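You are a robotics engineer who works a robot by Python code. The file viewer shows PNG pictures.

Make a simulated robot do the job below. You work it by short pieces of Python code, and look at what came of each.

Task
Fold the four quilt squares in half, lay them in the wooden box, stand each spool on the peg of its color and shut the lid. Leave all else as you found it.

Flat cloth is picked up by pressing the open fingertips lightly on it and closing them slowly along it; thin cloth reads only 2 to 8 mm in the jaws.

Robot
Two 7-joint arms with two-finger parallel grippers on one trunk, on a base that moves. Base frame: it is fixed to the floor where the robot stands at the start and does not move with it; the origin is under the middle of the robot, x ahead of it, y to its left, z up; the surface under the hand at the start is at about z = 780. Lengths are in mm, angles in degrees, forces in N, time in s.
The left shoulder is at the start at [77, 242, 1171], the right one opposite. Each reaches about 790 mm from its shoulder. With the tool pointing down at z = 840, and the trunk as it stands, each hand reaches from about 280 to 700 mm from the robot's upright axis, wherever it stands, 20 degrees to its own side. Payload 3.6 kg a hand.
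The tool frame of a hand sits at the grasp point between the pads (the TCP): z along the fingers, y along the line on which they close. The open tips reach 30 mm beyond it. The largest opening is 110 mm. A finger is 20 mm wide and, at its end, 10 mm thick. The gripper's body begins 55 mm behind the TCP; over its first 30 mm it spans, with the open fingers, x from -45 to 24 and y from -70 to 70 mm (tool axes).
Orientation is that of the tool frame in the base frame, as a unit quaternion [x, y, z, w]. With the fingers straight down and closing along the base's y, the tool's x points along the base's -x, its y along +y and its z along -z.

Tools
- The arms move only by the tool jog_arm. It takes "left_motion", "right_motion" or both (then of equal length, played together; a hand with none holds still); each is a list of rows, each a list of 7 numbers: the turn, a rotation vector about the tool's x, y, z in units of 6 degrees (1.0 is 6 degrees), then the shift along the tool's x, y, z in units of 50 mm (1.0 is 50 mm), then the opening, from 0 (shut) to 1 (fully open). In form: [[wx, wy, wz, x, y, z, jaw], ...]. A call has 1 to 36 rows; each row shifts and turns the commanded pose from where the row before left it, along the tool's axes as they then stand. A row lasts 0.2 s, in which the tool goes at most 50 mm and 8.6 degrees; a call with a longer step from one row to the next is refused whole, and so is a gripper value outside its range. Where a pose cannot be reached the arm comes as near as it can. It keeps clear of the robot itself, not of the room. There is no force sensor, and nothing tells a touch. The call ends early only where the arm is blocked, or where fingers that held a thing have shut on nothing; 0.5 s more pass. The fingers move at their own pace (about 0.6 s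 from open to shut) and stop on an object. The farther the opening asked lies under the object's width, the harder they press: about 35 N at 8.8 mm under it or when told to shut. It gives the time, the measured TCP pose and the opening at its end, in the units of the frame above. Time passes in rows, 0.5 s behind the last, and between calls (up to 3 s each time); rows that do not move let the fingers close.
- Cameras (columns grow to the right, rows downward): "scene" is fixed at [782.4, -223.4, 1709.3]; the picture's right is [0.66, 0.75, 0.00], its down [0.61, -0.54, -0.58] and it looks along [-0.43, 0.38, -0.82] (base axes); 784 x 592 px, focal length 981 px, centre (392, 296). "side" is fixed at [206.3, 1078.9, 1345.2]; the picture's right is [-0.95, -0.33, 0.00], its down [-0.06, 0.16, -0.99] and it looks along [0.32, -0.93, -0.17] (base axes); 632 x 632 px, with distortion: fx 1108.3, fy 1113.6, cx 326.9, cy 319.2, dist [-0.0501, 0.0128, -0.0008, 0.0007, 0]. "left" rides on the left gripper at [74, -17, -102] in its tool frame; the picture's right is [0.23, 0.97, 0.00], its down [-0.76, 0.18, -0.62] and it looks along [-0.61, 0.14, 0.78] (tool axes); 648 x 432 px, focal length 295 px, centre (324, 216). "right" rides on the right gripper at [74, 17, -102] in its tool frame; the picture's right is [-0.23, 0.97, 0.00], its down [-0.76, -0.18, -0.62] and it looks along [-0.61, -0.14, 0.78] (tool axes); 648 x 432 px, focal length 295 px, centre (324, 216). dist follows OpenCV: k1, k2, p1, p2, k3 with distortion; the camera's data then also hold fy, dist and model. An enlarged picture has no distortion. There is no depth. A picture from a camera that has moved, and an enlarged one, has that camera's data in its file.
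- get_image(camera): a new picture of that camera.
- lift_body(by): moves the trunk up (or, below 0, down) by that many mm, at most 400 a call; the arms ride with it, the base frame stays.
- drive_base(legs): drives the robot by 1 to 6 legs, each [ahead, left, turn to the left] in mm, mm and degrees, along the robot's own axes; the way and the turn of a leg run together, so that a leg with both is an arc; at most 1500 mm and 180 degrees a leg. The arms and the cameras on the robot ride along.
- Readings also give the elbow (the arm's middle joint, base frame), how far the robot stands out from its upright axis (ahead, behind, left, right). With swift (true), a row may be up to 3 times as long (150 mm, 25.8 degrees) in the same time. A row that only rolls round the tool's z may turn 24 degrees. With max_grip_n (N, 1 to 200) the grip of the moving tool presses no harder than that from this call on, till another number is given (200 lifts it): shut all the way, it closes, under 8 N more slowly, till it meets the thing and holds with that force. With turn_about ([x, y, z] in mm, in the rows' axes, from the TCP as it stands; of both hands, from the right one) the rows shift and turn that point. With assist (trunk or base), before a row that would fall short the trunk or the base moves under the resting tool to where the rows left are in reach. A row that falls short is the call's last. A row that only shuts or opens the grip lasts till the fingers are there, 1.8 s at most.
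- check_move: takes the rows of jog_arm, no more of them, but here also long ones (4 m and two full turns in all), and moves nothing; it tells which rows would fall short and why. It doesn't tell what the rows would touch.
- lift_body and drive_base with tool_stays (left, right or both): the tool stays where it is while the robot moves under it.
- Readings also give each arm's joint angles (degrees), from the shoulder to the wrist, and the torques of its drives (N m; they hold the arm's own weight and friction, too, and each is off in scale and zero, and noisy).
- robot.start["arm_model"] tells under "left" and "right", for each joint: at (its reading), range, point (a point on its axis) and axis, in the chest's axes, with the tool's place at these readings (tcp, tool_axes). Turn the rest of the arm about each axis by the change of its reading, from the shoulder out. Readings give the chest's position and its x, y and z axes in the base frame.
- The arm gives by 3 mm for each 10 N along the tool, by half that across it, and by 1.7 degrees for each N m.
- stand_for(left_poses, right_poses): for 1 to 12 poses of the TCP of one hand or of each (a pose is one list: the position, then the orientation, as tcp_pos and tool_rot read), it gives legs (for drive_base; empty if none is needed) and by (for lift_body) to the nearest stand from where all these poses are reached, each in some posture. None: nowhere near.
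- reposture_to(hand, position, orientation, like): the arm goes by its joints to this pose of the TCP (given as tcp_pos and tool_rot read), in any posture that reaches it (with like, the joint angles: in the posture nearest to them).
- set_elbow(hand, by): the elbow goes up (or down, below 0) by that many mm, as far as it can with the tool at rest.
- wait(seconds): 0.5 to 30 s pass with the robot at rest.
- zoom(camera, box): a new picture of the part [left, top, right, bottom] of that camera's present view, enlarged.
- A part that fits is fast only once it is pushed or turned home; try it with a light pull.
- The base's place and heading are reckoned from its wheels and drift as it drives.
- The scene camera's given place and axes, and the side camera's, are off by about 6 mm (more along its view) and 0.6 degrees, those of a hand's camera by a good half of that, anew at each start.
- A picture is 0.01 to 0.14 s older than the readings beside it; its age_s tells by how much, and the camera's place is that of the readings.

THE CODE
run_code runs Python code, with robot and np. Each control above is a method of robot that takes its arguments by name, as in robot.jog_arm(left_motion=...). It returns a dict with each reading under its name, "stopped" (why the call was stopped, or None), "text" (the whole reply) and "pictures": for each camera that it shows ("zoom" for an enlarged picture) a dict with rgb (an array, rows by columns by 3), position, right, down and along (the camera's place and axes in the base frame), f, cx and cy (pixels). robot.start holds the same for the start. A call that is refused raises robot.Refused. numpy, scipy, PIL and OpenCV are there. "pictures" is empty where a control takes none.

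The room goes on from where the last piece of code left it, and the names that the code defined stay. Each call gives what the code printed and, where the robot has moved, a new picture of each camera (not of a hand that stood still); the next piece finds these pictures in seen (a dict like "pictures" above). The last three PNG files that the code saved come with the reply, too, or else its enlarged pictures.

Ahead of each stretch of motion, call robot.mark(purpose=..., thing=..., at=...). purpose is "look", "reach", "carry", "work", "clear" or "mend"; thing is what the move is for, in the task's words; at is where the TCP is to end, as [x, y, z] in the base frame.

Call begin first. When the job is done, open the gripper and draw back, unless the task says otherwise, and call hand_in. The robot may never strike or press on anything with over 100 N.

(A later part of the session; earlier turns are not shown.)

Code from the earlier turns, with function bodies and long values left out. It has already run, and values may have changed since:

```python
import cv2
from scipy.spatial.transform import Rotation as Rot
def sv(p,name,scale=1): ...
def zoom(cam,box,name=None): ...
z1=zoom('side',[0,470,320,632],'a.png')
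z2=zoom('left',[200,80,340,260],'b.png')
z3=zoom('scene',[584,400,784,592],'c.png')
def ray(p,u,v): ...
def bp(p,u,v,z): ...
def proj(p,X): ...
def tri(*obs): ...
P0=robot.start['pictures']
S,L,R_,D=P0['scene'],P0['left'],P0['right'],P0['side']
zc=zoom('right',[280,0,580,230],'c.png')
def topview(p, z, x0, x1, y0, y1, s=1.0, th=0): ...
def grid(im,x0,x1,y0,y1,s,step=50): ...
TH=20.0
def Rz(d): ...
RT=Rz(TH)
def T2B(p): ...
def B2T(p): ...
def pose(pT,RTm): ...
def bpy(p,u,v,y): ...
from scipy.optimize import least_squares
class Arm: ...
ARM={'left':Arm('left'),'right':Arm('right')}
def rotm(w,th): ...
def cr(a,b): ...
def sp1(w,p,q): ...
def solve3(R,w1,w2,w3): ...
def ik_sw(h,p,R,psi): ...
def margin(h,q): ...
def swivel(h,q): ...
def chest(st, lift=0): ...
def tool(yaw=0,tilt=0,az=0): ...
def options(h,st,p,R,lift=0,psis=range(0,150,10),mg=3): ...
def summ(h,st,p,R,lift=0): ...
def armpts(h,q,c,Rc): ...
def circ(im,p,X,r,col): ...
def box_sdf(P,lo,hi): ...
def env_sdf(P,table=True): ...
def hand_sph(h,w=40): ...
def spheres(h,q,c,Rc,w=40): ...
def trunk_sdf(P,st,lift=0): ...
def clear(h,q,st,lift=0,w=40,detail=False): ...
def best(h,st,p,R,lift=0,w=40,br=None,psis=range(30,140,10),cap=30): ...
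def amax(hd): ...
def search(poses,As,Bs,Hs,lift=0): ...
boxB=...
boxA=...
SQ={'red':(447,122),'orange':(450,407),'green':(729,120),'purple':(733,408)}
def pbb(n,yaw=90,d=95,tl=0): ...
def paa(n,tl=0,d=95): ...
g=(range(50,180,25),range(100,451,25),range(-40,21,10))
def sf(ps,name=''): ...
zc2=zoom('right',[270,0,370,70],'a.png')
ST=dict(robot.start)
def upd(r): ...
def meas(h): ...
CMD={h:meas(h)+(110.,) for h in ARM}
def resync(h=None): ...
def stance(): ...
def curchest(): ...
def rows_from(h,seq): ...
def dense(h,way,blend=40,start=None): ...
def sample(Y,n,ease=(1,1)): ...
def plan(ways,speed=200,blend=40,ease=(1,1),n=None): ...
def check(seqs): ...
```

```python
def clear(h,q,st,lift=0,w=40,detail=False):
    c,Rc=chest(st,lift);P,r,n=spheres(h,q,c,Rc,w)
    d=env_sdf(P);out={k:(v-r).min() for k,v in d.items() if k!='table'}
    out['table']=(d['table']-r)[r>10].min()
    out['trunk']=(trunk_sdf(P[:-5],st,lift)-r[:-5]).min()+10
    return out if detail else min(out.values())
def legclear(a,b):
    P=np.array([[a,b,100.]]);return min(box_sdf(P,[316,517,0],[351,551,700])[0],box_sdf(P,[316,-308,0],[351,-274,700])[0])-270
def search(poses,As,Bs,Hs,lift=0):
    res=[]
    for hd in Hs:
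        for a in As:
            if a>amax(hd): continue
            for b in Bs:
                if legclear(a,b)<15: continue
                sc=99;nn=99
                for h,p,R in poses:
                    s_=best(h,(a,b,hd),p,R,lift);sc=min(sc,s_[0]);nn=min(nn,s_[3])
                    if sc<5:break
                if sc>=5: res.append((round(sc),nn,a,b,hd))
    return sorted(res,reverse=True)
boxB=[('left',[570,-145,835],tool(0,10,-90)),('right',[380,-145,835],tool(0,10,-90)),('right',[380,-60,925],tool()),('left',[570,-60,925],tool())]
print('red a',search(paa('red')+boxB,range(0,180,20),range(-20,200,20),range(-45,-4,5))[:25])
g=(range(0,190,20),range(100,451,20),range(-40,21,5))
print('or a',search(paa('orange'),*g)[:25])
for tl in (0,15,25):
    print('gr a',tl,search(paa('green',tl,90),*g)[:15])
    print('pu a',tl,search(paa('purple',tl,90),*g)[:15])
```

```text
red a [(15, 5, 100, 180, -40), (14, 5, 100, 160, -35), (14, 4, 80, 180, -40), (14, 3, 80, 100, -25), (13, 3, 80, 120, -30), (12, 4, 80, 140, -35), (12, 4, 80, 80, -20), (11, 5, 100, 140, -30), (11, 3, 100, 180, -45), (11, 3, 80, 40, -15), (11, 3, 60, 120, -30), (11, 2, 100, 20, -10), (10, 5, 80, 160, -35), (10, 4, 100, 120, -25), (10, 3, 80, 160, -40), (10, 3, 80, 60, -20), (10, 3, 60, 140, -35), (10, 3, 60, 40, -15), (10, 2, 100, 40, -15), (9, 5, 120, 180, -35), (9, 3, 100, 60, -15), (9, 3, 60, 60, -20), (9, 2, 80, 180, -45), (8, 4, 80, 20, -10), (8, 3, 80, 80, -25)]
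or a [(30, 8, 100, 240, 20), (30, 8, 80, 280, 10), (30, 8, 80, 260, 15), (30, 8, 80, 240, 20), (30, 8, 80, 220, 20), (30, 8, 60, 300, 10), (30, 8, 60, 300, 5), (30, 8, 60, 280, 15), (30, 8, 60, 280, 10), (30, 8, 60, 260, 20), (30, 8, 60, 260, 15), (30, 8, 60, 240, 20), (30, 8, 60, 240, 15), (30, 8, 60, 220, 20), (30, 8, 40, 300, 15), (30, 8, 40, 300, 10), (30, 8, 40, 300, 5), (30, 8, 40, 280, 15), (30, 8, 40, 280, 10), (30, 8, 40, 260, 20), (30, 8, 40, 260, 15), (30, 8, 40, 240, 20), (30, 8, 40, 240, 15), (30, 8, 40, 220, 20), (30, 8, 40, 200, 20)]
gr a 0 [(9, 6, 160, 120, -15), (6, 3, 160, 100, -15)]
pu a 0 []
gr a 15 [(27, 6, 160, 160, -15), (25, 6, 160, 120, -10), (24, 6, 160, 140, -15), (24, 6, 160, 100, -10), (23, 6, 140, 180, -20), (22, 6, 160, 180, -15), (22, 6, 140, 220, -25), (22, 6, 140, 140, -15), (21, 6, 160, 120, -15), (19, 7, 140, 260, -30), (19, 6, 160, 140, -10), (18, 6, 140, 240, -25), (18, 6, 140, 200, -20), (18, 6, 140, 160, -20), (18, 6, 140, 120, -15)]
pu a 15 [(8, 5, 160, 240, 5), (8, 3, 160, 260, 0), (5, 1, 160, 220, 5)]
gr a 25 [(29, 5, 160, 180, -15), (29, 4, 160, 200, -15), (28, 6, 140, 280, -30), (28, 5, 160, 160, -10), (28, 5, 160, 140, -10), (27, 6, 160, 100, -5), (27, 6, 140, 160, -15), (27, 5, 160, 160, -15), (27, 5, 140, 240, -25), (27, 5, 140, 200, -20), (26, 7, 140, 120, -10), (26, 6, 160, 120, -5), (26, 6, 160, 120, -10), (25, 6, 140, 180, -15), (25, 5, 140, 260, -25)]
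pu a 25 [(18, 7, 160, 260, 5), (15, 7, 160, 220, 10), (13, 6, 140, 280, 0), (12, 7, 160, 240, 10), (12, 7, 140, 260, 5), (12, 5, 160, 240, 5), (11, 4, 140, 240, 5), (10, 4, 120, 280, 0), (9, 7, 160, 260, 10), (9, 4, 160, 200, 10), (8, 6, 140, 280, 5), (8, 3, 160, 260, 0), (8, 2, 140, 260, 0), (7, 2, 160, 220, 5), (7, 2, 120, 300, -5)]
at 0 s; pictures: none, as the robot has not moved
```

```python
def fl(p): return [round(float(x),1) for x in p]
def mark(purpose,thing,pT): robot.mark(purpose=purpose,thing=thing,at=fl(T2B(pT)))
def show():
    print('stance',np.round(stance(),1),'chest z',ST['chest position'][2],'t',ST['clock'])
    for h in ARM:
        p,R=meas(h);q=np.array(ST[h+'_joint angles'])
        print(h,'p',p,'err',p-CMD[h][0],'rot err',np.round(np.degrees(Rot.from_matrix(R@CMD[h][1].T).as_rotvec()),1),'w',ST[h+'_opening'],'q',q,'psi',round(swivel(h,q)),'tq',ST[h+'_joint torques'])
def leg_to(a,b,hd):
    a0,b0,h0=stance();d=Rz(h0).T@np.array([a-a0,b-b0,0]);th=np.radians(hd-h0)
    V=np.eye(2) if abs(th)<1e-6 else np.array([[np.sin(th),-(1-np.cos(th))],[1-np.cos(th),np.sin(th)]])/th
    v=np.linalg.solve(V,d[:2]);return [float(v[0]),float(v[1]),float(hd-h0)]
def drive(a,b,hd,**kw):
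    s0=stance();r=upd(robot.drive_base(legs=[leg_to(a,b,hd)],**kw));s1=stance()
    dR=Rz(s1[2]-s0[2])
    for h in ARM:
        p,R,w=CMD[h]
        if kw.get('tool_stays') not in (h,'both'): CMD[h]=(dR@(p-[s0[0],s0[1],0])+[s1[0],s1[1],0],dR@R,w)
    return r
def run(seqs,**kw):
    rows={h+'_motion':rows_from(h,s) for h,s in seqs.items()}
    r=upd(robot.jog_arm(**rows,**kw))
    for h,s in seqs.items(): CMD[h]=(np.array(s[-1][0],float),s[-1][1],s[-1][2])
    if r.get('stopped'):
        print(r['text']);resync()
    return r
print(leg_to(90,140,-32))
mark('reach','red quilt square',[542,122,880])
r=drive(90,140,-32);print(r['text']);show()
sq=plan({'left':[([542,122,885],tool(),40)],'right':[([352,40,1020],tool(),60),([352,122,960],tool(),40),([352,122,885],tool(),40)]},speed=200,blend=60)
print(len(sq['left']),check(sq))
sq2=plan({'left':[([542,122,810],tool(),40)],'right':[([352,40,1020],tool(),60),([352,122,960],tool(),40),([352,122,810],tool(),40)]},speed=200,blend=60)
print(check(sq2))
```

```text
[17.808482366525112, 162.079208181046, -12.0]
clock: 1.9
left_tcp_pos: [529.7, 318.3, 1186.7]
left_tool_rot: [0.106, 0.994, 0.002, -0.001]
left_opening: 110.0
left_joint angles: [133.7, 50.1, -97.7, 101.0, 163.7, -131.8, 100.4]
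left_joint torques: [12.91, -2.76, 7.05, -2.43, -0.12, 0.08, 0.0]
left_elbow: [385.9, 554.8, 1294.0]
right_tcp_pos: [387.3, -58.7, 1199.4]
right_tool_rot: [0.098, 0.995, -0.002, -0.002]
right_opening: 110.0
right_joint angles: [132.2, 36.7, -87.5, 109.6, -101.9, 126.6, -148.5]
right_joint torques: [11.49, -0.59, 4.57, -2.81, -0.02, -0.06, -0.03]
right_elbow: [247.0, -301.8, 1318.0]
trunk travel left (down, up): [-288.0, 476.0]
robot x, y, heading: [33.6, 157.2, -12.0]
stands out: [510.0, 290.0, 530.0, 460.0]
chest position: [92.0, 144.7, 1174.2]
chest axes: [[0.9663, -0.202, -0.1594], [0.2046, 0.9789, -0.0006], [0.1562, -0.0321, 0.9872]]
stance [ 85.3 136.2 -32. ] chest z 1174.2 t 1.9
left p [ 606.6  117.9 1186.7] err [ 4.7  2.1 -0.3] rot err [0.  0.  0.2] w 110.0 q [ 133.7   50.1  -97.7  101.   163.7 -131.8  100.4] psi 93 tq [12.91, -2.76, 7.05, -2.43, -0.12, 0.08, 0.0]
right p [ 343.9 -187.6 1199.4] err [ 6.1  1.3 -0.1] rot err [0.  0.1 0.3] w 110.0 q [ 132.2   36.7  -87.5  109.6 -101.9  126.6 -148.5] psi 102 tq [11.49, -0.59, 4.57, -2.81, -0.02, -0.06, -0.03]
13 right hand would fall short: row 8, 9, 10, 11, 12, 13 (row 8: the arm would meet the robot's body; short by 24.0 mm and 2.0 degrees; the last pose is in reach with the trunk moved by 100.0 mm; with assist the robot looks for a place from which the rows are in reach)
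right hand would fall short: row 8, 9, 10, 11, 12, 13, 14, 15 (row 8: the arm would meet the robot's body; short by 19.0 mm and 1.0 degrees; another posture of the arm reaches the last pose; with assist the robot looks for a place from which the rows are in reach)
at 2 s; pictures: scene, right, left, side
```

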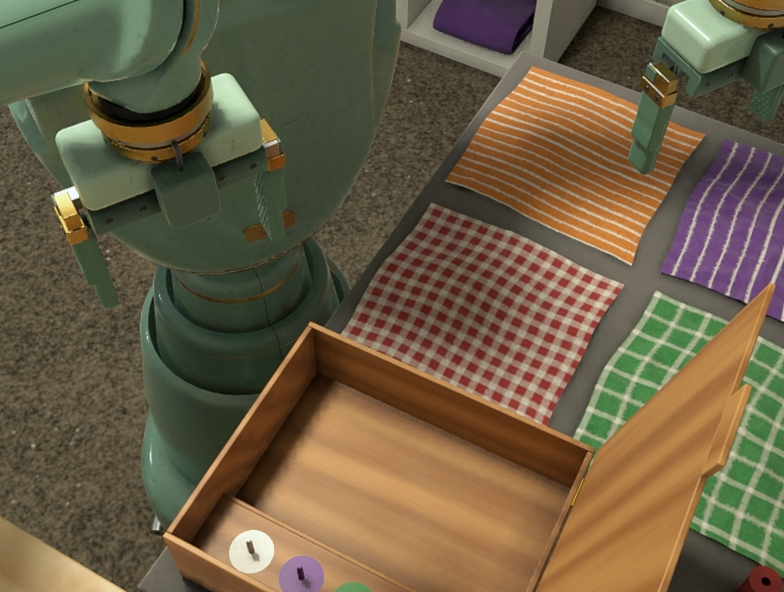

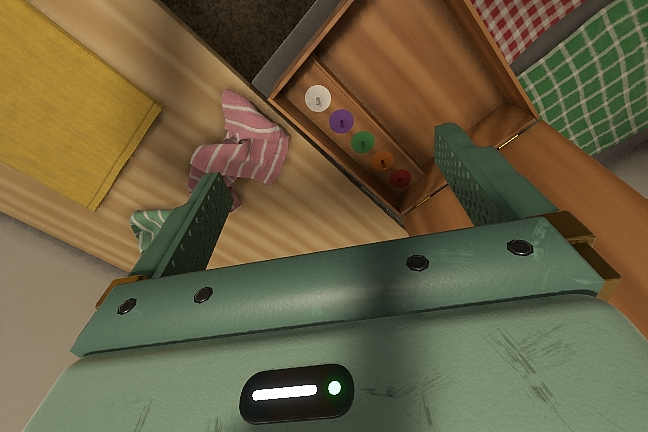

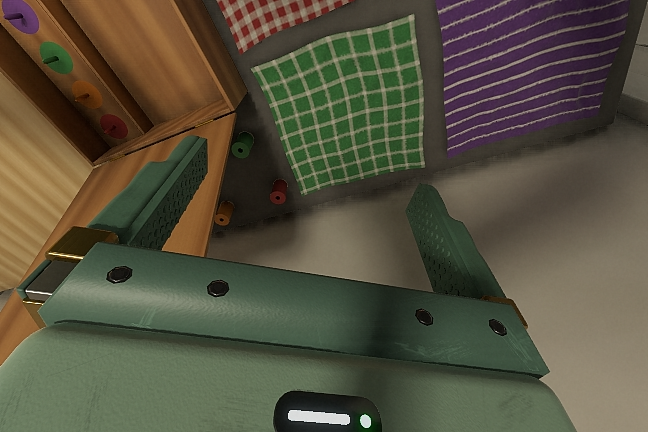

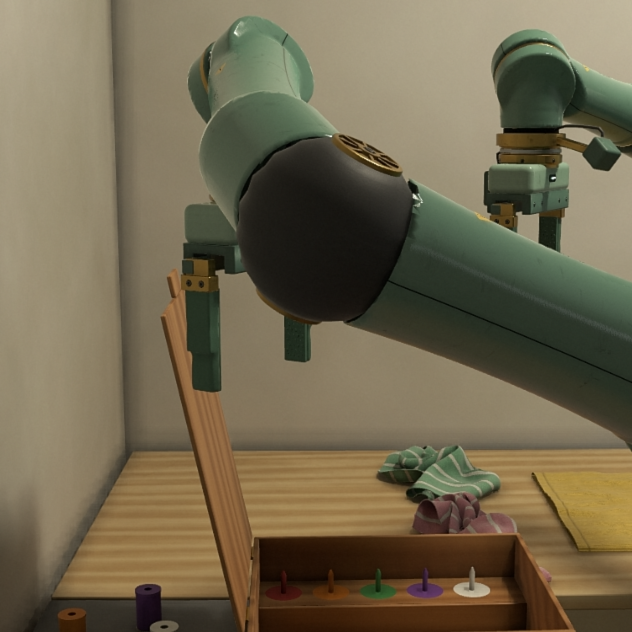

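```python
P1=dict(seen)
def stance():
    c,Rc=curchest();hd=np.degrees(np.arctan2(Rc[1,0],Rc[0,0]));p=c-Rz(hd)@[57.9,0,0];return (p[0],p[1],hd)
resync();print(stance())
zl1=zoom('left',[195,110,315,240],'a.png')
for a in (352,365,380,400):
  for yaw,tl,az in ((0,0,0),(0,10,0),(0,10,-90)):
    t=check(plan({'right':[([a+20,20,1000],tool(),60),([a,122,900],tool(yaw,tl,az),40),([a,122,810],tool(yaw,tl,az),40)]},blend=60))
    print(a,yaw,tl,az,t[:170])
```

```text
(np.float64(86.73716452352747), np.float64(135.02472390612877), np.float64(-31.807352293155034))
352 0 0 0 right hand would fall short: row 9, 10, 11, 12, 13, 14, 15 (row 9: the arm would meet the robot's body; short by 21.0 mm and 1.0 degrees; another posture of the arm reach
352 0 10 0 right hand would fall short: row 9, 10, 11, 12, 13, 14, 15 (row 9: the arm would meet the robot's body; short by 11.0 mm and 1.0 degrees; another posture of the arm reach
352 0 10 -90 right hand would fall short: row 9, 10, 11, 12, 13, 14, 15 (row 9: the arm would meet the robot's body; short by 17.0 mm and 1.0 degrees; another posture of the arm reach
365 0 0 0 right hand would fall short: row 10, 11, 12, 13, 14, 15 (row 10: the arm would meet the robot's body; short by 32.0 mm and 0.0 degrees; another posture of the arm reaches
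365 0 10 0 right hand would fall short: row 10, 11, 12, 13 (row 10: the arm would meet the robot's body; short by 6.0 mm and 0.0 degrees; another posture of the arm reaches the last
365 0 10 -90 right hand would fall short: row 10, 11, 12, 13, 14, 15 (row 10: the arm would meet the robot's body; short by 26.0 mm and 2.0 degrees; another posture of the arm reaches
380 0 0 0 right hand would fall short: row 11, 12, 13 (row 11: the arm would meet the robot's body; short by 26.0 mm and 0.0 degrees; another posture of the arm reaches the last po
380 0 10 0 every row is in reach
380 0 10 -90 right hand would fall short: row 11, 12 (row 11: the arm would meet the robot's body; short by 13.0 mm and 1.0 degrees; another posture of the arm reaches the last pose; 
400 0 0 0 every row is in reach
400 0 10 0 every row is in reach
400 0 10 -90 every row is in reach
at 2 s; pictures: scene, side, a.png
```

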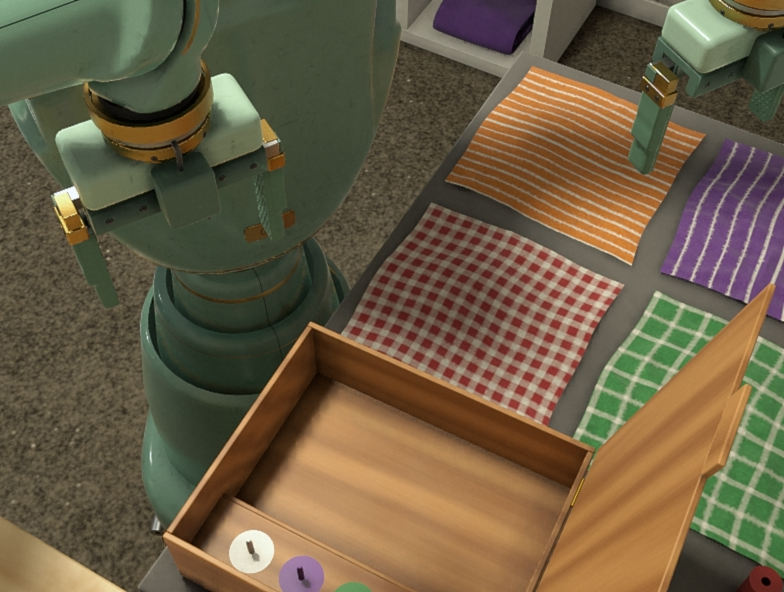

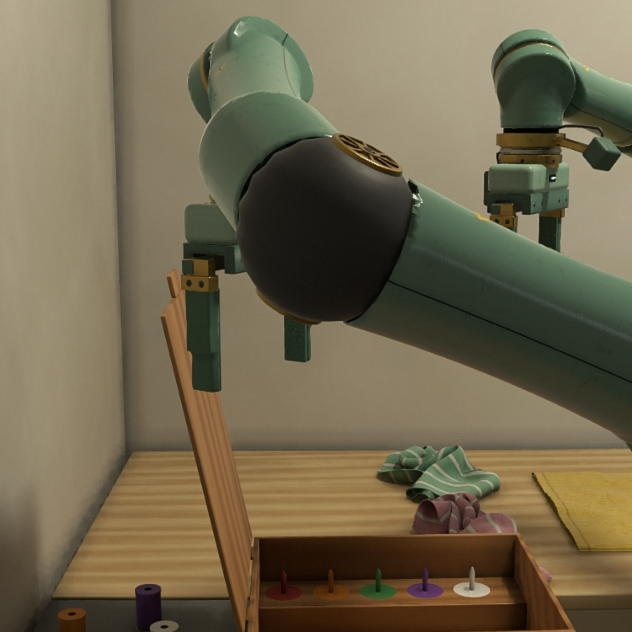

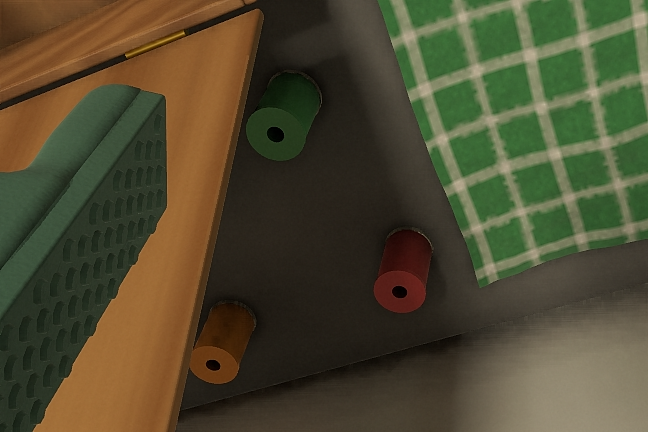

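```python
print('red',B2T(tri((z2,337,347),(z3,728,559),(zl1,399,292))[0]),tri((z2,337,347),(z3,728,559),(zl1,399,292))[1])
X,e=tri((z1,143,559),(zl1,213,365));print('orange',B2T(X),e)
for n,uv in dict(red=(399,292),orange=(213,365),green=(275,134)).items(): print(n,B2T(bp(zl1,*uv,826)))
print('green cloth corner',B2T(bp(zl1,480,288,782)), 'first view',B2T(bp(z2,386,343,782)))
def amin(h,b,z,R,lo=250,hi=520,pre=None):
    for i in range(6):
        m=(lo+hi)/2
        t=check(plan({h:(pre or [([450,b-60,max(z,950)],tool(),40)])+[([max(m,450),b,z],R,40),([m,b,z],R,40)]},blend=10,speed=240))
        if t.startswith('every'): hi=m
        else: lo=m;last=t
    return round(hi),(last[last.find('(')+1:][:60] if 'last' in locals() else '')
for z in (810,870,930):
    print(z,[amin('right',122,z,tool(y)) for y in (0,-30,-60)])
for b in (60,0,-60): print(b,amin('right',b,930,tool()))
```

```text
red [814.2 -46.7 825. ] [1.1, 0.8, 0.9]
orange [ 816.8 -166.8  837.2] [1.1, 1.1]
red [812.9 -45.4 826. ]
orange [ 825.1 -175.   826. ]
green [702.  -63.9 826. ]
green cloth corner [853.2 -14.  782. ] first view [850.1 -15.  782. ]
810 [(347, "row 15: the arm would meet the robot's body; short by 6.0 mm"), (330, "row 16: the arm would meet the robot's body; short by 6.0 mm"), (330, "row 20: the arm would meet the robot's body; short by 7.0 mm")]
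870 [(377, "row 13: the arm would meet the robot's body; short by 7.0 mm"), (347, "row 16: the arm would meet the robot's body; short by 7.0 mm"), (339, "row 20: the arm would meet the robot's body; short by 4.0 mm")]
930 [(389, "row 12: the arm would meet the robot's body; short by 7.0 mm"), (364, "row 15: the arm would meet the robot's body; short by 4.0 mm"), (347, "row 19: the arm would meet the robot's body; short by 8.0 mm")]
60 (381, "row 12: the arm would meet the robot's body; short by 6.0 mm")
0 (355, "row 12: the arm would meet the robot's body; short by 6.0 mm")
-60 (309, "row 12: the arm would meet the robot's body; short by 4.0 mm")
at 2 s; pictures: scene, side
```

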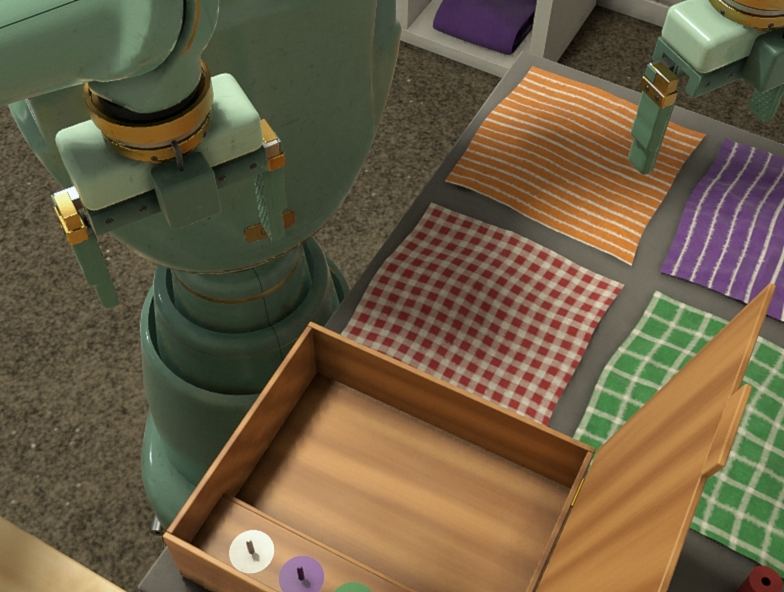

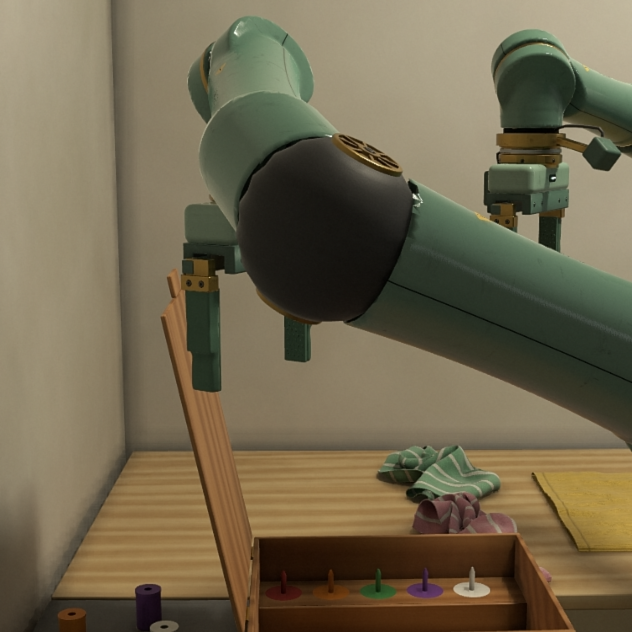

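```python
st=stance()
for p in ([347,122,810],[377,122,870],[389,122,930],[381,60,930],[355,0,930],[309,-60,930]):
    H=hand_sph('right');P=np.array(p)+H[:,:3]@tool().T;print(p,round((trunk_sdf(P,st)-H[:,3]).min()))
sq=plan({'left':[([585,122,980],tool(),40),([570,122,858],tool(),40)],'right':[([410,0,1060],tool(),70),([410,122,950],tool(),40),([380,122,858],tool(),40)]},speed=210,blend=50)
t=check(sq);print(len(sq['left']),t)
if t.startswith('every'):
    mark('reach','red quilt square',[570,122,858]);r=run(sq);show()
```

```text
[347, 122, 810] 3
[377, 122, 870] 13
[389, 122, 930] 10
[381, 60, 930] 33
[355, 0, 930] 43
[309, -60, 930] 35
14 every row is in reach
stance [ 86.  134.9 -31.8] chest z 1175.2 t 5.1
left p [569.2 121.6 858.2] err [-0.8 -0.4  0.2] rot err [-0.1 -0.1 -0.1] w 40.0 q [  93.1   54.6 -107.1  117.5  101.2  -85.9  122.3] psi 100 tq [12.53, 1.55, 6.74, 0.53, -0.19, 0.06, -0.07]
right p [380.3 121.9 857.6] err [ 0.3 -0.1 -0.4] rot err [ 0.2 -0.   0. ] w 41.2 q [  91.6  -18.7 -108.3   96.6 -125.5   89.4 -120.5] psi 104 tq [10.3, -0.08, 5.82, 1.31, -0.02, -0.07, -0.04]
at 5 s; pictures: scene, right, left, side
```

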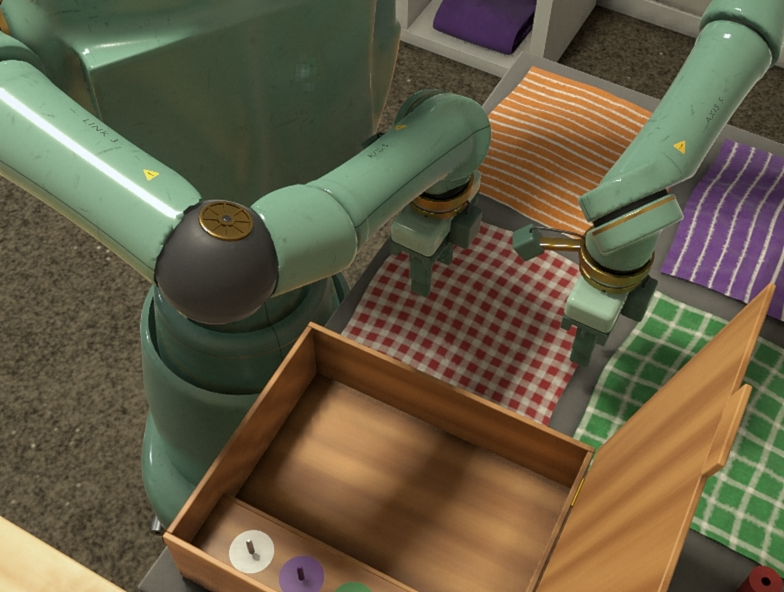

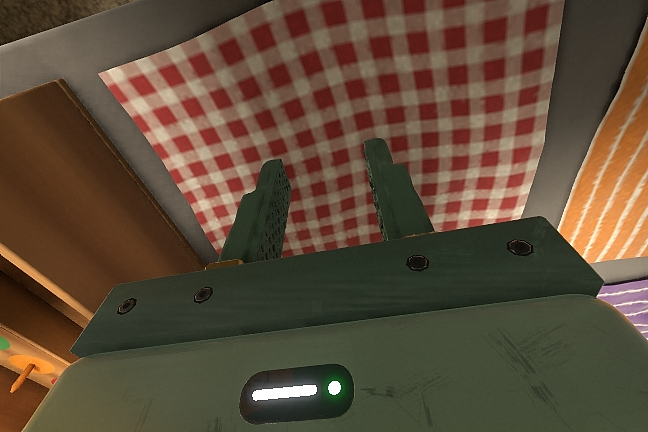

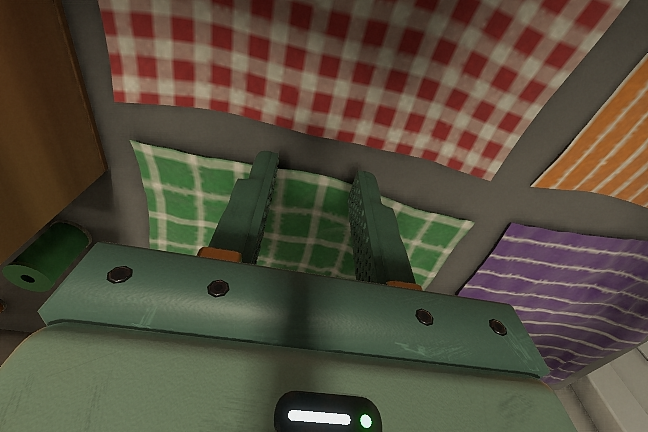

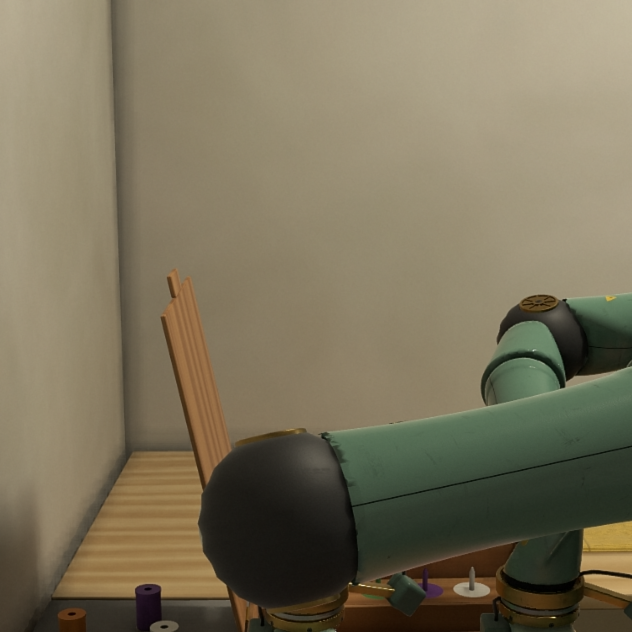

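```python
P2=dict(seen)
args=(290,640,-60,300,2.2)
ims=[grid(topview(P2[c],783,*args,th=20),*args) for c in ('right','left')]
sv(np.hstack(ims),'a.png')
def fingers(p,h,im=None):
    im=p['rgb'].copy() if im is None else im
    pos=np.array(ST[h+'_tcp_pos']);R=Rot.from_quat(ST[h+'_tool_rot']).as_matrix();w=ST[h+'_opening']
    for sg in (-1,1):
        pts=[[10,sg*w/2,-30],[10,sg*w/2,30],[-10,sg*w/2,30],[-10,sg*w/2,-30]]
        for pl in (pts,[[10,sg*w/2,30],[10,sg*(w/2+10),30],[10,sg*(w/2+10),0]]):
            cv2.polylines(im,[np.array([proj(p,pos+R@x) for x in pl]).round().astype(np.int32)],False,(255,255,0),1)
    return im
zr=zoom('right',[230,120,430,260]);zl=zoom('left',[220,130,420,270])
sv(np.vstack([fingers(zr,'right'),fingers(zl,'left')]),'b.png')
zs=zoom('scene',[370,200,650,400]);sv(fingers(zs,'left',fingers(zs,'right')),'c.png')
```

```text
at 5 s; pictures: a.png, b.png, c.png
```

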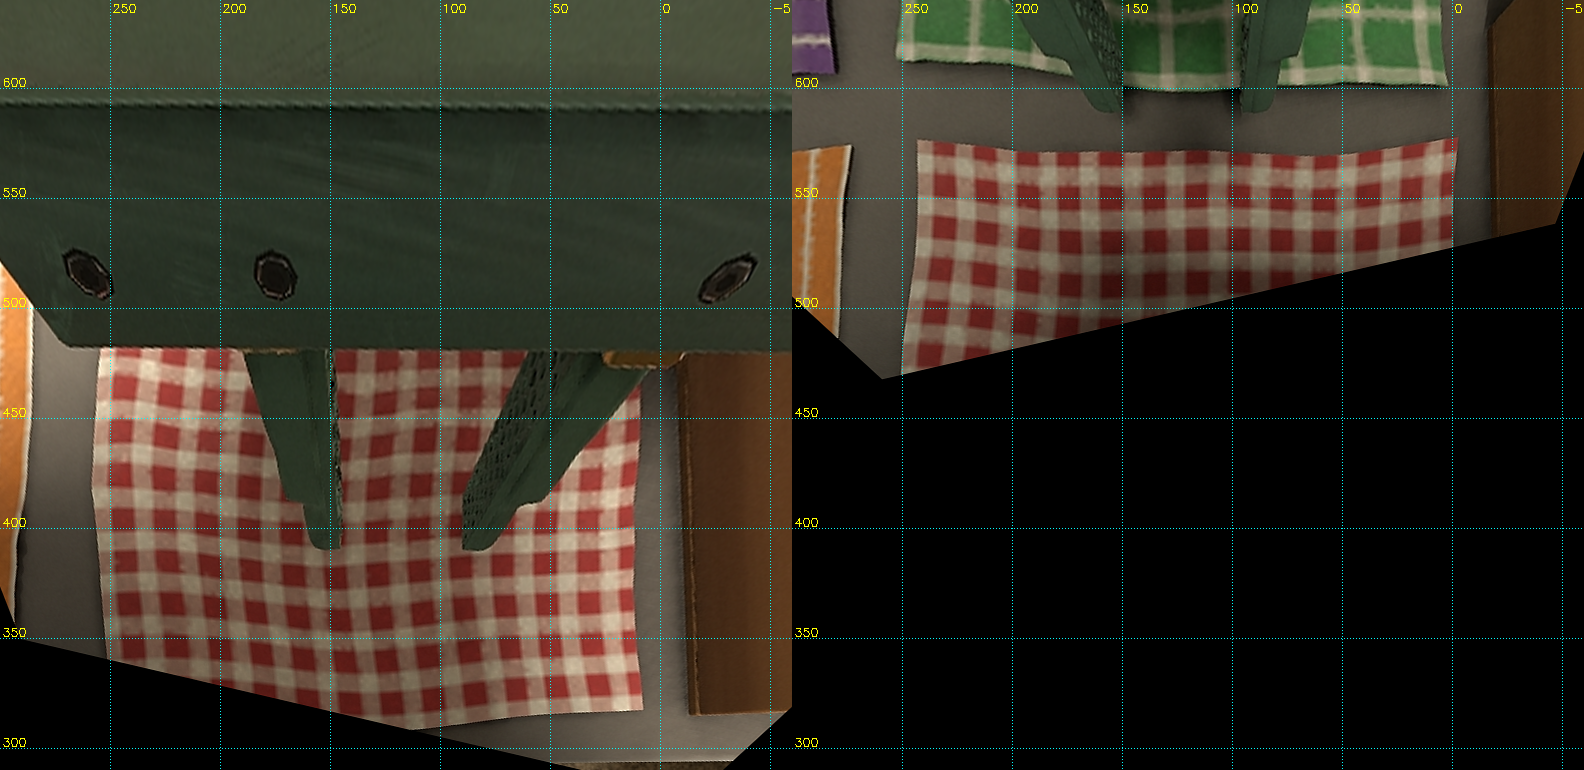

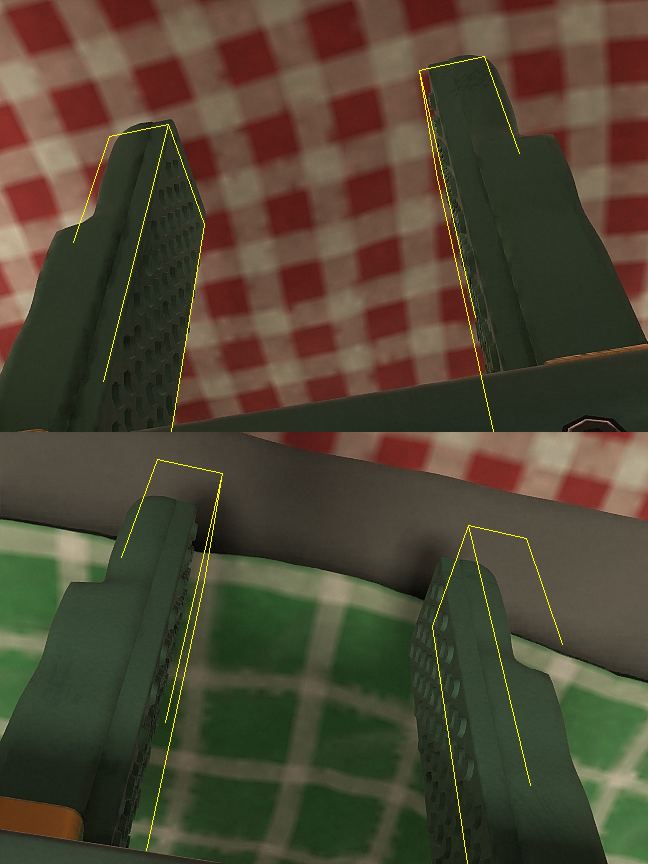

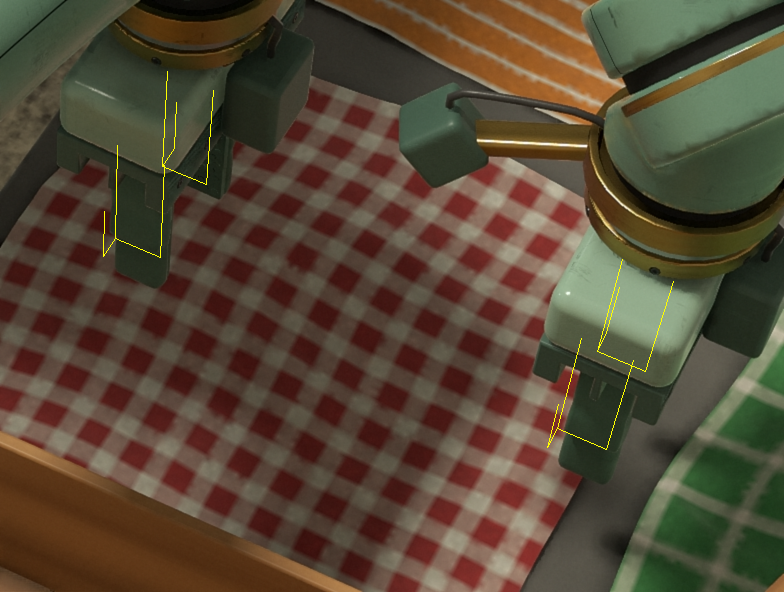

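```python
def camT(p,h,rd):
    pos=np.array(rd[h+'_tcp_pos']);R=Rot.from_quat(rd[h+'_tool_rot']).as_matrix()
    return R.T@(p['position']-pos),R.T@np.stack([p['right'],p['down'],p['along']],1)
NOM={h:camT(P0[h],h,robot.start) for h in ARM}
for h in ARM: print(h,NOM[h][0],camT(P2[h],h,ST)[0]); NOM[h]=(np.array([74,-17 if h=='left' else 17,-102.])*0.5+0.25*(NOM[h][0]+camT(P2[h],h,ST)[0]),Rot.from_matrix(NOM[h][1]).as_matrix())
def nrm(p,u,v): return np.array([(u-p['cx'])/p['f'],(v-p['cy'])/p['f']])
obs={'right':[([10,-20.6,30],nrm(zr,174,120)),([-10,-20.6,30],nrm(zr,205,222)),([10,20.6,30],nrm(zr,428,66)),([10,55,30],nrm(zc,333,236)),([-10,55,30],nrm(zc,332,293)),([10,-55,30],nrm(R_,219,172)),([-10,-55,30],nrm(R_,233,203))],
 'left':[([10,-20,30],nrm(zl,196,71)),([10,20,30],nrm(zl,444,126)),([-10,20,30],nrm(zl,413,196)),([10,-55,30],nrm(zl1,165,96)),([-10,-55,30],nrm(zl1,167,207)),([10,55,30],nrm(L,417,184)),([-10,55,30],nrm(L,406,215))]}
scr={'right':[(127,306),(203,295),(417.5,263),(520,247)],'left':[(119.5,274),(218,288),(424,317),(498,327)]}
def res(x):
    out=[]
    for i,h in enumerate(('left','right')):
        d=x[6*i:6*i+6];c=NOM[h][0]+d[:3];R=Rot.from_rotvec(np.radians(d[3:])).as_matrix()@NOM[h][1]
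        pts=obs[h]+[([x[12],y,x[13]],nrm(L,*uv)) for y,uv in zip((-x[14],-x[15],x[15],x[14]),scr[h])]
        for X,uv in pts:
            Y=R.T@(np.array(X)-c);out+=list((Y[:2]/Y[2]-uv)*295/0.8)
        out+=list(d[:3]/3)+list(d[3:]/0.35)
    return np.array(out)
sol=least_squares(res,np.r_[np.zeros(12),24,-62,40,22]);print(np.round(sol.x,2).tolist(),np.round(sol.fun,1))
CAL={h:sol.x[6*i:6*i+6] for i,h in enumerate(('left','right'))}
def fix(p,h):
    """corrected copy of a hand picture"""
    Rc=np.stack([p['right'],p['down'],p['along']],1);Rt=Rc@NOM[h][1].T;d=CAL[h]
    R=Rt@Rot.from_rotvec(np.radians(d[3:])).as_matrix()@NOM[h][1]
    q=dict(p);q['position']=p['position']+Rt@d[:3];q['right'],q['down'],q['along']=R.T;return q
l0,l1,l2,r0,r1,r2=[fix(P[h],h) for h in('left','right') for P in(P0,P1,P2)]
for n,o in dict(redFL=[(l0,424,77),(l2,491,181)],redFR=[(l0,272,97),(l2,115,102)],redFR1=[(l1,240,53),(l2,115,102)],greenNR=[(l0,279,111),(l1,251,68),(l2,130,140)],greenNL=[(l0,427,100),(l1,414,14),(l2,474,221)],orFR=[(l0,444,72),(l2,530,187)],puNR=[(l0,446,93),(l2,511,223)]).items():
    X,e=tri(*o);print(n,B2T(X),e)
ims=[grid(topview(p,783,*args,th=20),*args) for p in (r2,l2)]
sv(np.hstack(ims),'a.png')
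```

```text
left [  73.9  -16.4 -102.1] [  73.1  -16.6 -102.1]
right [  73.5   17.4 -102.8] [  73.2   17.3 -102.9]
[7.07, 2.35, -1.1, -0.12, -0.32, -0.31, -0.61, -0.77, -2.6, -0.02, 0.08, 0.14, 22.67, -61.81, 45.64, 25.04] [ 1.9  0.2 -2.  -1.6 -2.9  8.4  0.1 -1.4 -0.1  1.   4.1 -1.4 -0.9 -4.2
 -0.  -0.2  0.  -0.3  0.3 -0.2 -0.4  0.3  2.4  0.8 -0.4 -0.3 -0.9 -0.9
 -0.3 -1.2  1.7 -2.2 -2.1 -1.4 -0.1 -1.6  0.7  7.  -0.7 -0.4  1.6 -1.3
  0.2  1.7  0.1  0.7 -0.4 -0.9 -0.  -0.8 -0.2 -0.3 -0.9 -0.1  0.2  0.4]
redFL [574.2 252.2 778.2] [1.2, 1.2]
redFR [573.3   1.6 784.7] [0.9, 0.9]
redFR1 [573.8   0.2 782.3] [0.4, 0.4]
greenNR [597.3   7.2 784.8] [1.6, 0.6, 2.0]
greenNL [611.1 260.3 778.6] [1.7, 0.4, 1.4]
orFR [571.2 282.9 778.6] [0.4, 0.4]
puNR [604.7 290.4 779. ] [0.3, 0.3]
at 5 s; pictures: a.png
```

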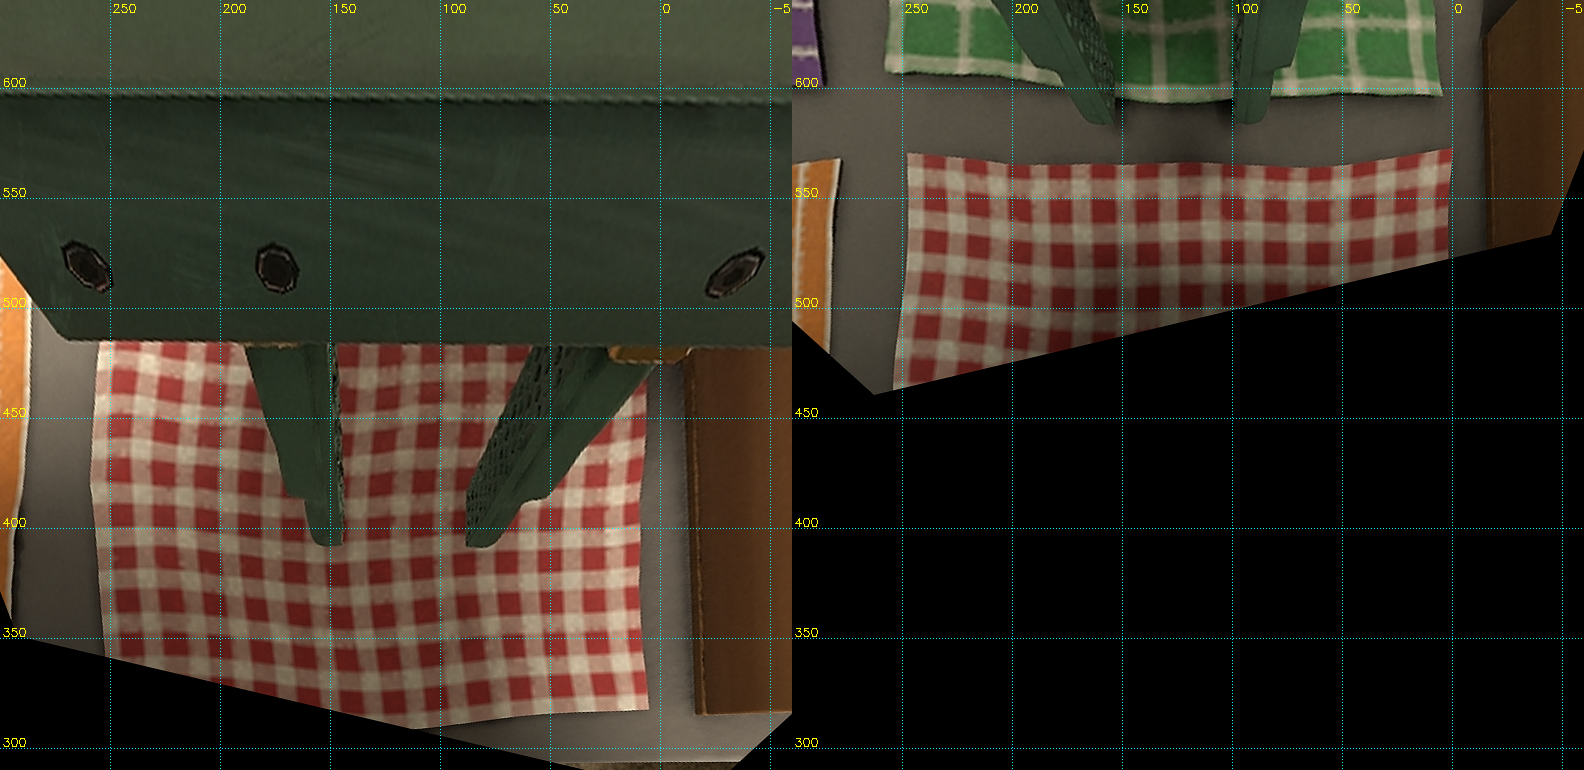

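```python
obs['left']=[o for i,o in enumerate(obs['left']) if i!=6];obs['right']=[o for i,o in enumerate(obs['right']) if i!=6]
sol=least_squares(res,sol.x,loss='soft_l1');print(np.round(sol.x,2).tolist(),np.round(sol.fun,1))
CAL={h:sol.x[6*i:6*i+6] for i,h in enumerate(('left','right'))}
def Fz(h,rd=None):
    rd=rd or ST
    q=np.array(rd[h+'_joint angles']);c,Rc=curchest();p,R,pts,axs=armpts(h,q,c,Rc)
    J=np.array([np.r_[cr(axs[i],p-pts[i])/1000,axs[i]] for i in range(7)]);return J
sq=plan({'left':[([531,125.5,825],tool(),40),([531,125.5,811],tool(),40)],'right':[([353,131,824],tool(),40),([353,131,811],tool(),40)]},speed=70,blend=10,ease=(1,2))
t=check(sq);print(len(sq['left']),t)
if t.startswith('every'):
    tq0={h:np.array(ST[h+'_joint torques']) for h in ARM}
    mark('reach','red quilt square',[531,125.5,811]);r=run(sq);show()
    for h in ARM: print(h,Fz(h)[:,2].round(2).tolist())
```

```text
[7.3, 2.42, -1.01, -0.1, -0.33, -0.24, -0.38, -0.94, -2.65, 0.04, 0.17, -0.09, 22.82, -61.67, 45.7, 25.07] [ 1.9  0.9 -2.  -1.1 -2.9  8.9  0.1 -0.7 -0.   1.7  4.1 -1.  -0.1 -0.
 -0.  -0.2  0.3 -0.2 -0.2  0.2  2.4  0.8 -0.3 -0.3 -0.9 -0.7  0.1 -0.5
  1.8 -1.5 -1.8 -0.2  0.1  0.   0.7  8.5 -0.4 -0.   0.   0.8  0.2  0.1
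 -0.2 -0.5 -0.1  0.  -0.1 -0.3 -0.9  0.1  0.5 -0.3]
7 right hand would fall short: row 3, 4 (row 3: the arm would meet the robot's body; short by 6.0 mm and 0.0 degrees; another posture of the arm reaches the last pose; with assist the robot looks for a place from which the rows are in reach)
at 5 s; pictures: scene, side
```

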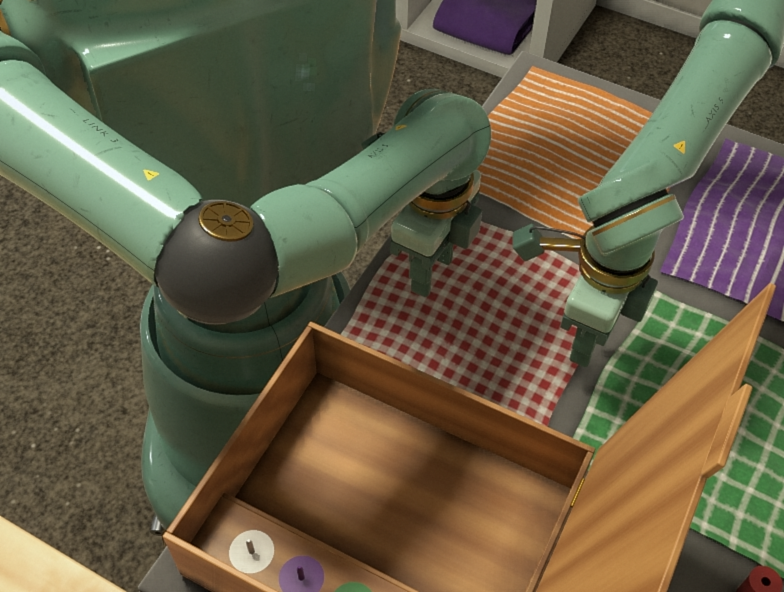

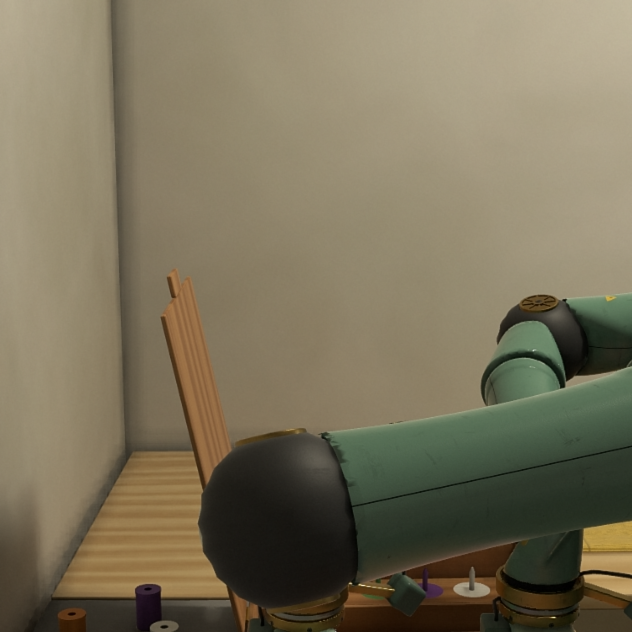

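```python
for aR in (355,358,361):
    sq=plan({'left':[([531,125.5,822],tool(),40),([530,125.5,811],tool(),40)],'right':[([aR+3,131,821],tool(),40),([aR,131,811],tool(),40)]},speed=70,blend=10,ease=(1,2))
    t=check(sq);print(aR,len(sq['left']),t)
    if t.startswith('every'): break
if t.startswith('every'):
    tq0={h:np.array(ST[h+'_joint torques']) for h in ARM}
    mark('reach','red quilt square',[530,125.5,811]);r=run(sq);show()
    for h in ARM: print(h,Fz(h)[:,2].round(2).tolist())
```

```text
355 7 every row is in reach
stance [ 86.4 134.7 -31.8] chest z 1174.2 t 6.8
left p [529.8 124.5 811.3] err [-0.2 -1.   0.3] rot err [-0.1  0.   0. ] w 40.0 q [  86.2   52.5 -109.5  120.6   90.2  -81.9  129. ] psi 101 tq [10.94, 0.93, 6.08, 2.36, -0.19, 0.06, 0.03]
right p [355.3 130.8 810.9] err [ 0.3 -0.2 -0.1] rot err [0.2 0.1 0. ] w 41.2 q [  85.5  -20.1 -113.8   96.4 -130.7   86.6 -115.5] psi 103 tq [9.33, -1.97, 5.37, 1.71, -0.08, -0.18, 0.01]
left [0.3, -0.0, 0.25, 0.1, -0.0, 0.0, 0.0]
right [0.15, -0.09, 0.29, 0.07, 0.0, -0.0, 0.0]
at 7 s; pictures: scene, right, left, side
```

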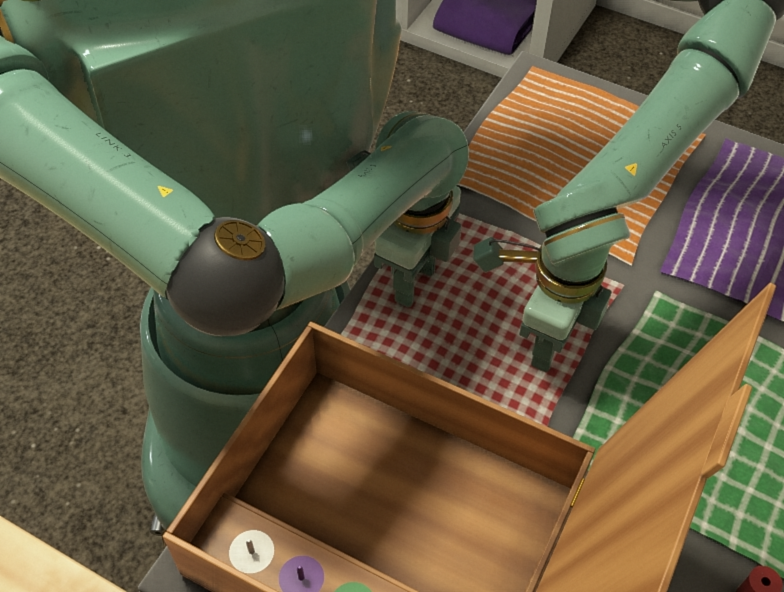

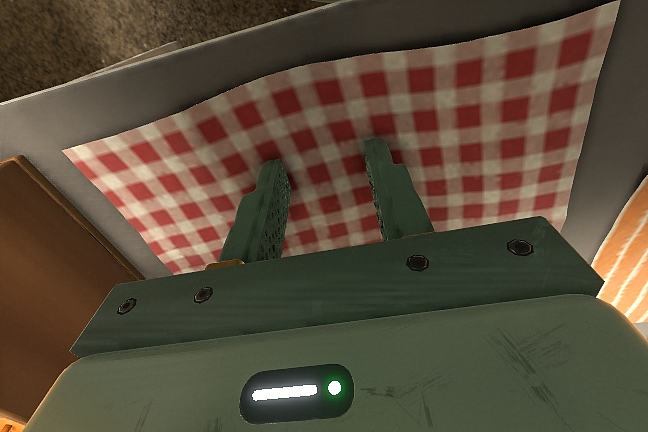

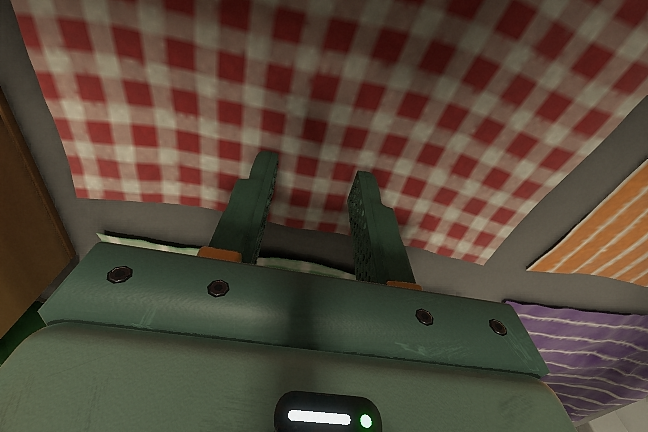

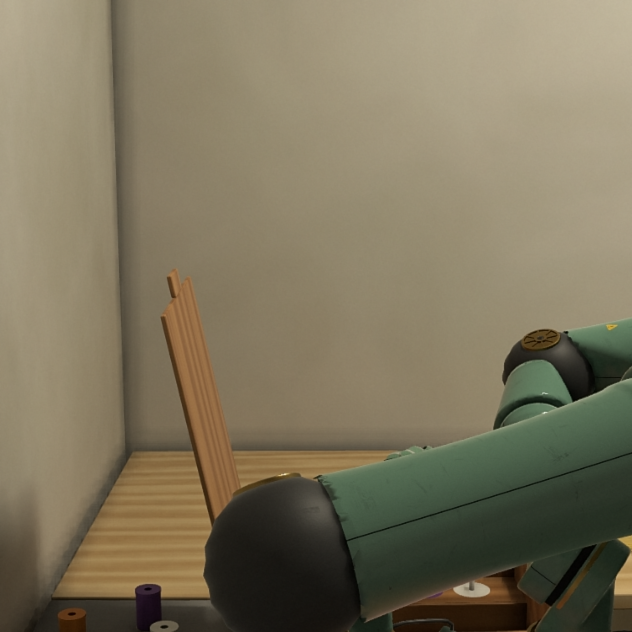

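```python
P3=dict(seen);r3=fix(P3['right'],'right');l3=fix(P3['left'],'left')
def sweep(pa,pb,a0,a1,b0,b1,zs=np.arange(770,800,0.5)):
    sc=[]
    for z in zs:
        A=topview(pa,z,a0,a1,b0,b1,2,20).astype('f4')[...,1];B=topview(pb,z,a0,a1,b0,b1,2,20).astype('f4')[...,1]
        A=A-cv2.GaussianBlur(A,(0,0),12);B=B-cv2.GaussianBlur(B,(0,0),12)
        sc.append((A*B).sum()/np.sqrt((A*A).sum()*(B*B).sum()+1e-6))
    i=int(np.argmax(sc));return float(zs[i]),round(float(sc[i]),2)
for box in [(318,342,60,100),(322,343,100,160),(335,375,165,205),(340,380,200,240),(320,380,20,70)]: print('R',box,sweep(r2,r3,*box))
for box in [(515,560,10,60),(510,555,45,85),(502,520,100,150),(500,555,165,200),(490,555,200,240)]: print('L',box,sweep(l2,l3,*box))
args=(290,640,-60,300,2.2)
sv(np.hstack([grid(topview(p,781,*args,th=20),*args) for p in (r3,l3)]),'a.png')
```

```text
R (318, 342, 60, 100) (776.5, 0.96)
R (322, 343, 100, 160) (774.0, 0.99)
R (335, 375, 165, 205) (773.0, 0.96)
R (340, 380, 200, 240) (775.0, 0.97)
R (320, 380, 20, 70) (777.0, 0.98)
L (515, 560, 10, 60) (779.0, 0.91)
L (510, 555, 45, 85) (777.5, 0.95)
L (502, 520, 100, 150) (775.5, 0.97)
L (500, 555, 165, 200) (778.0, 0.92)
L (490, 555, 200, 240) (778.5, 0.99)
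at 7 s; pictures: a.png
```

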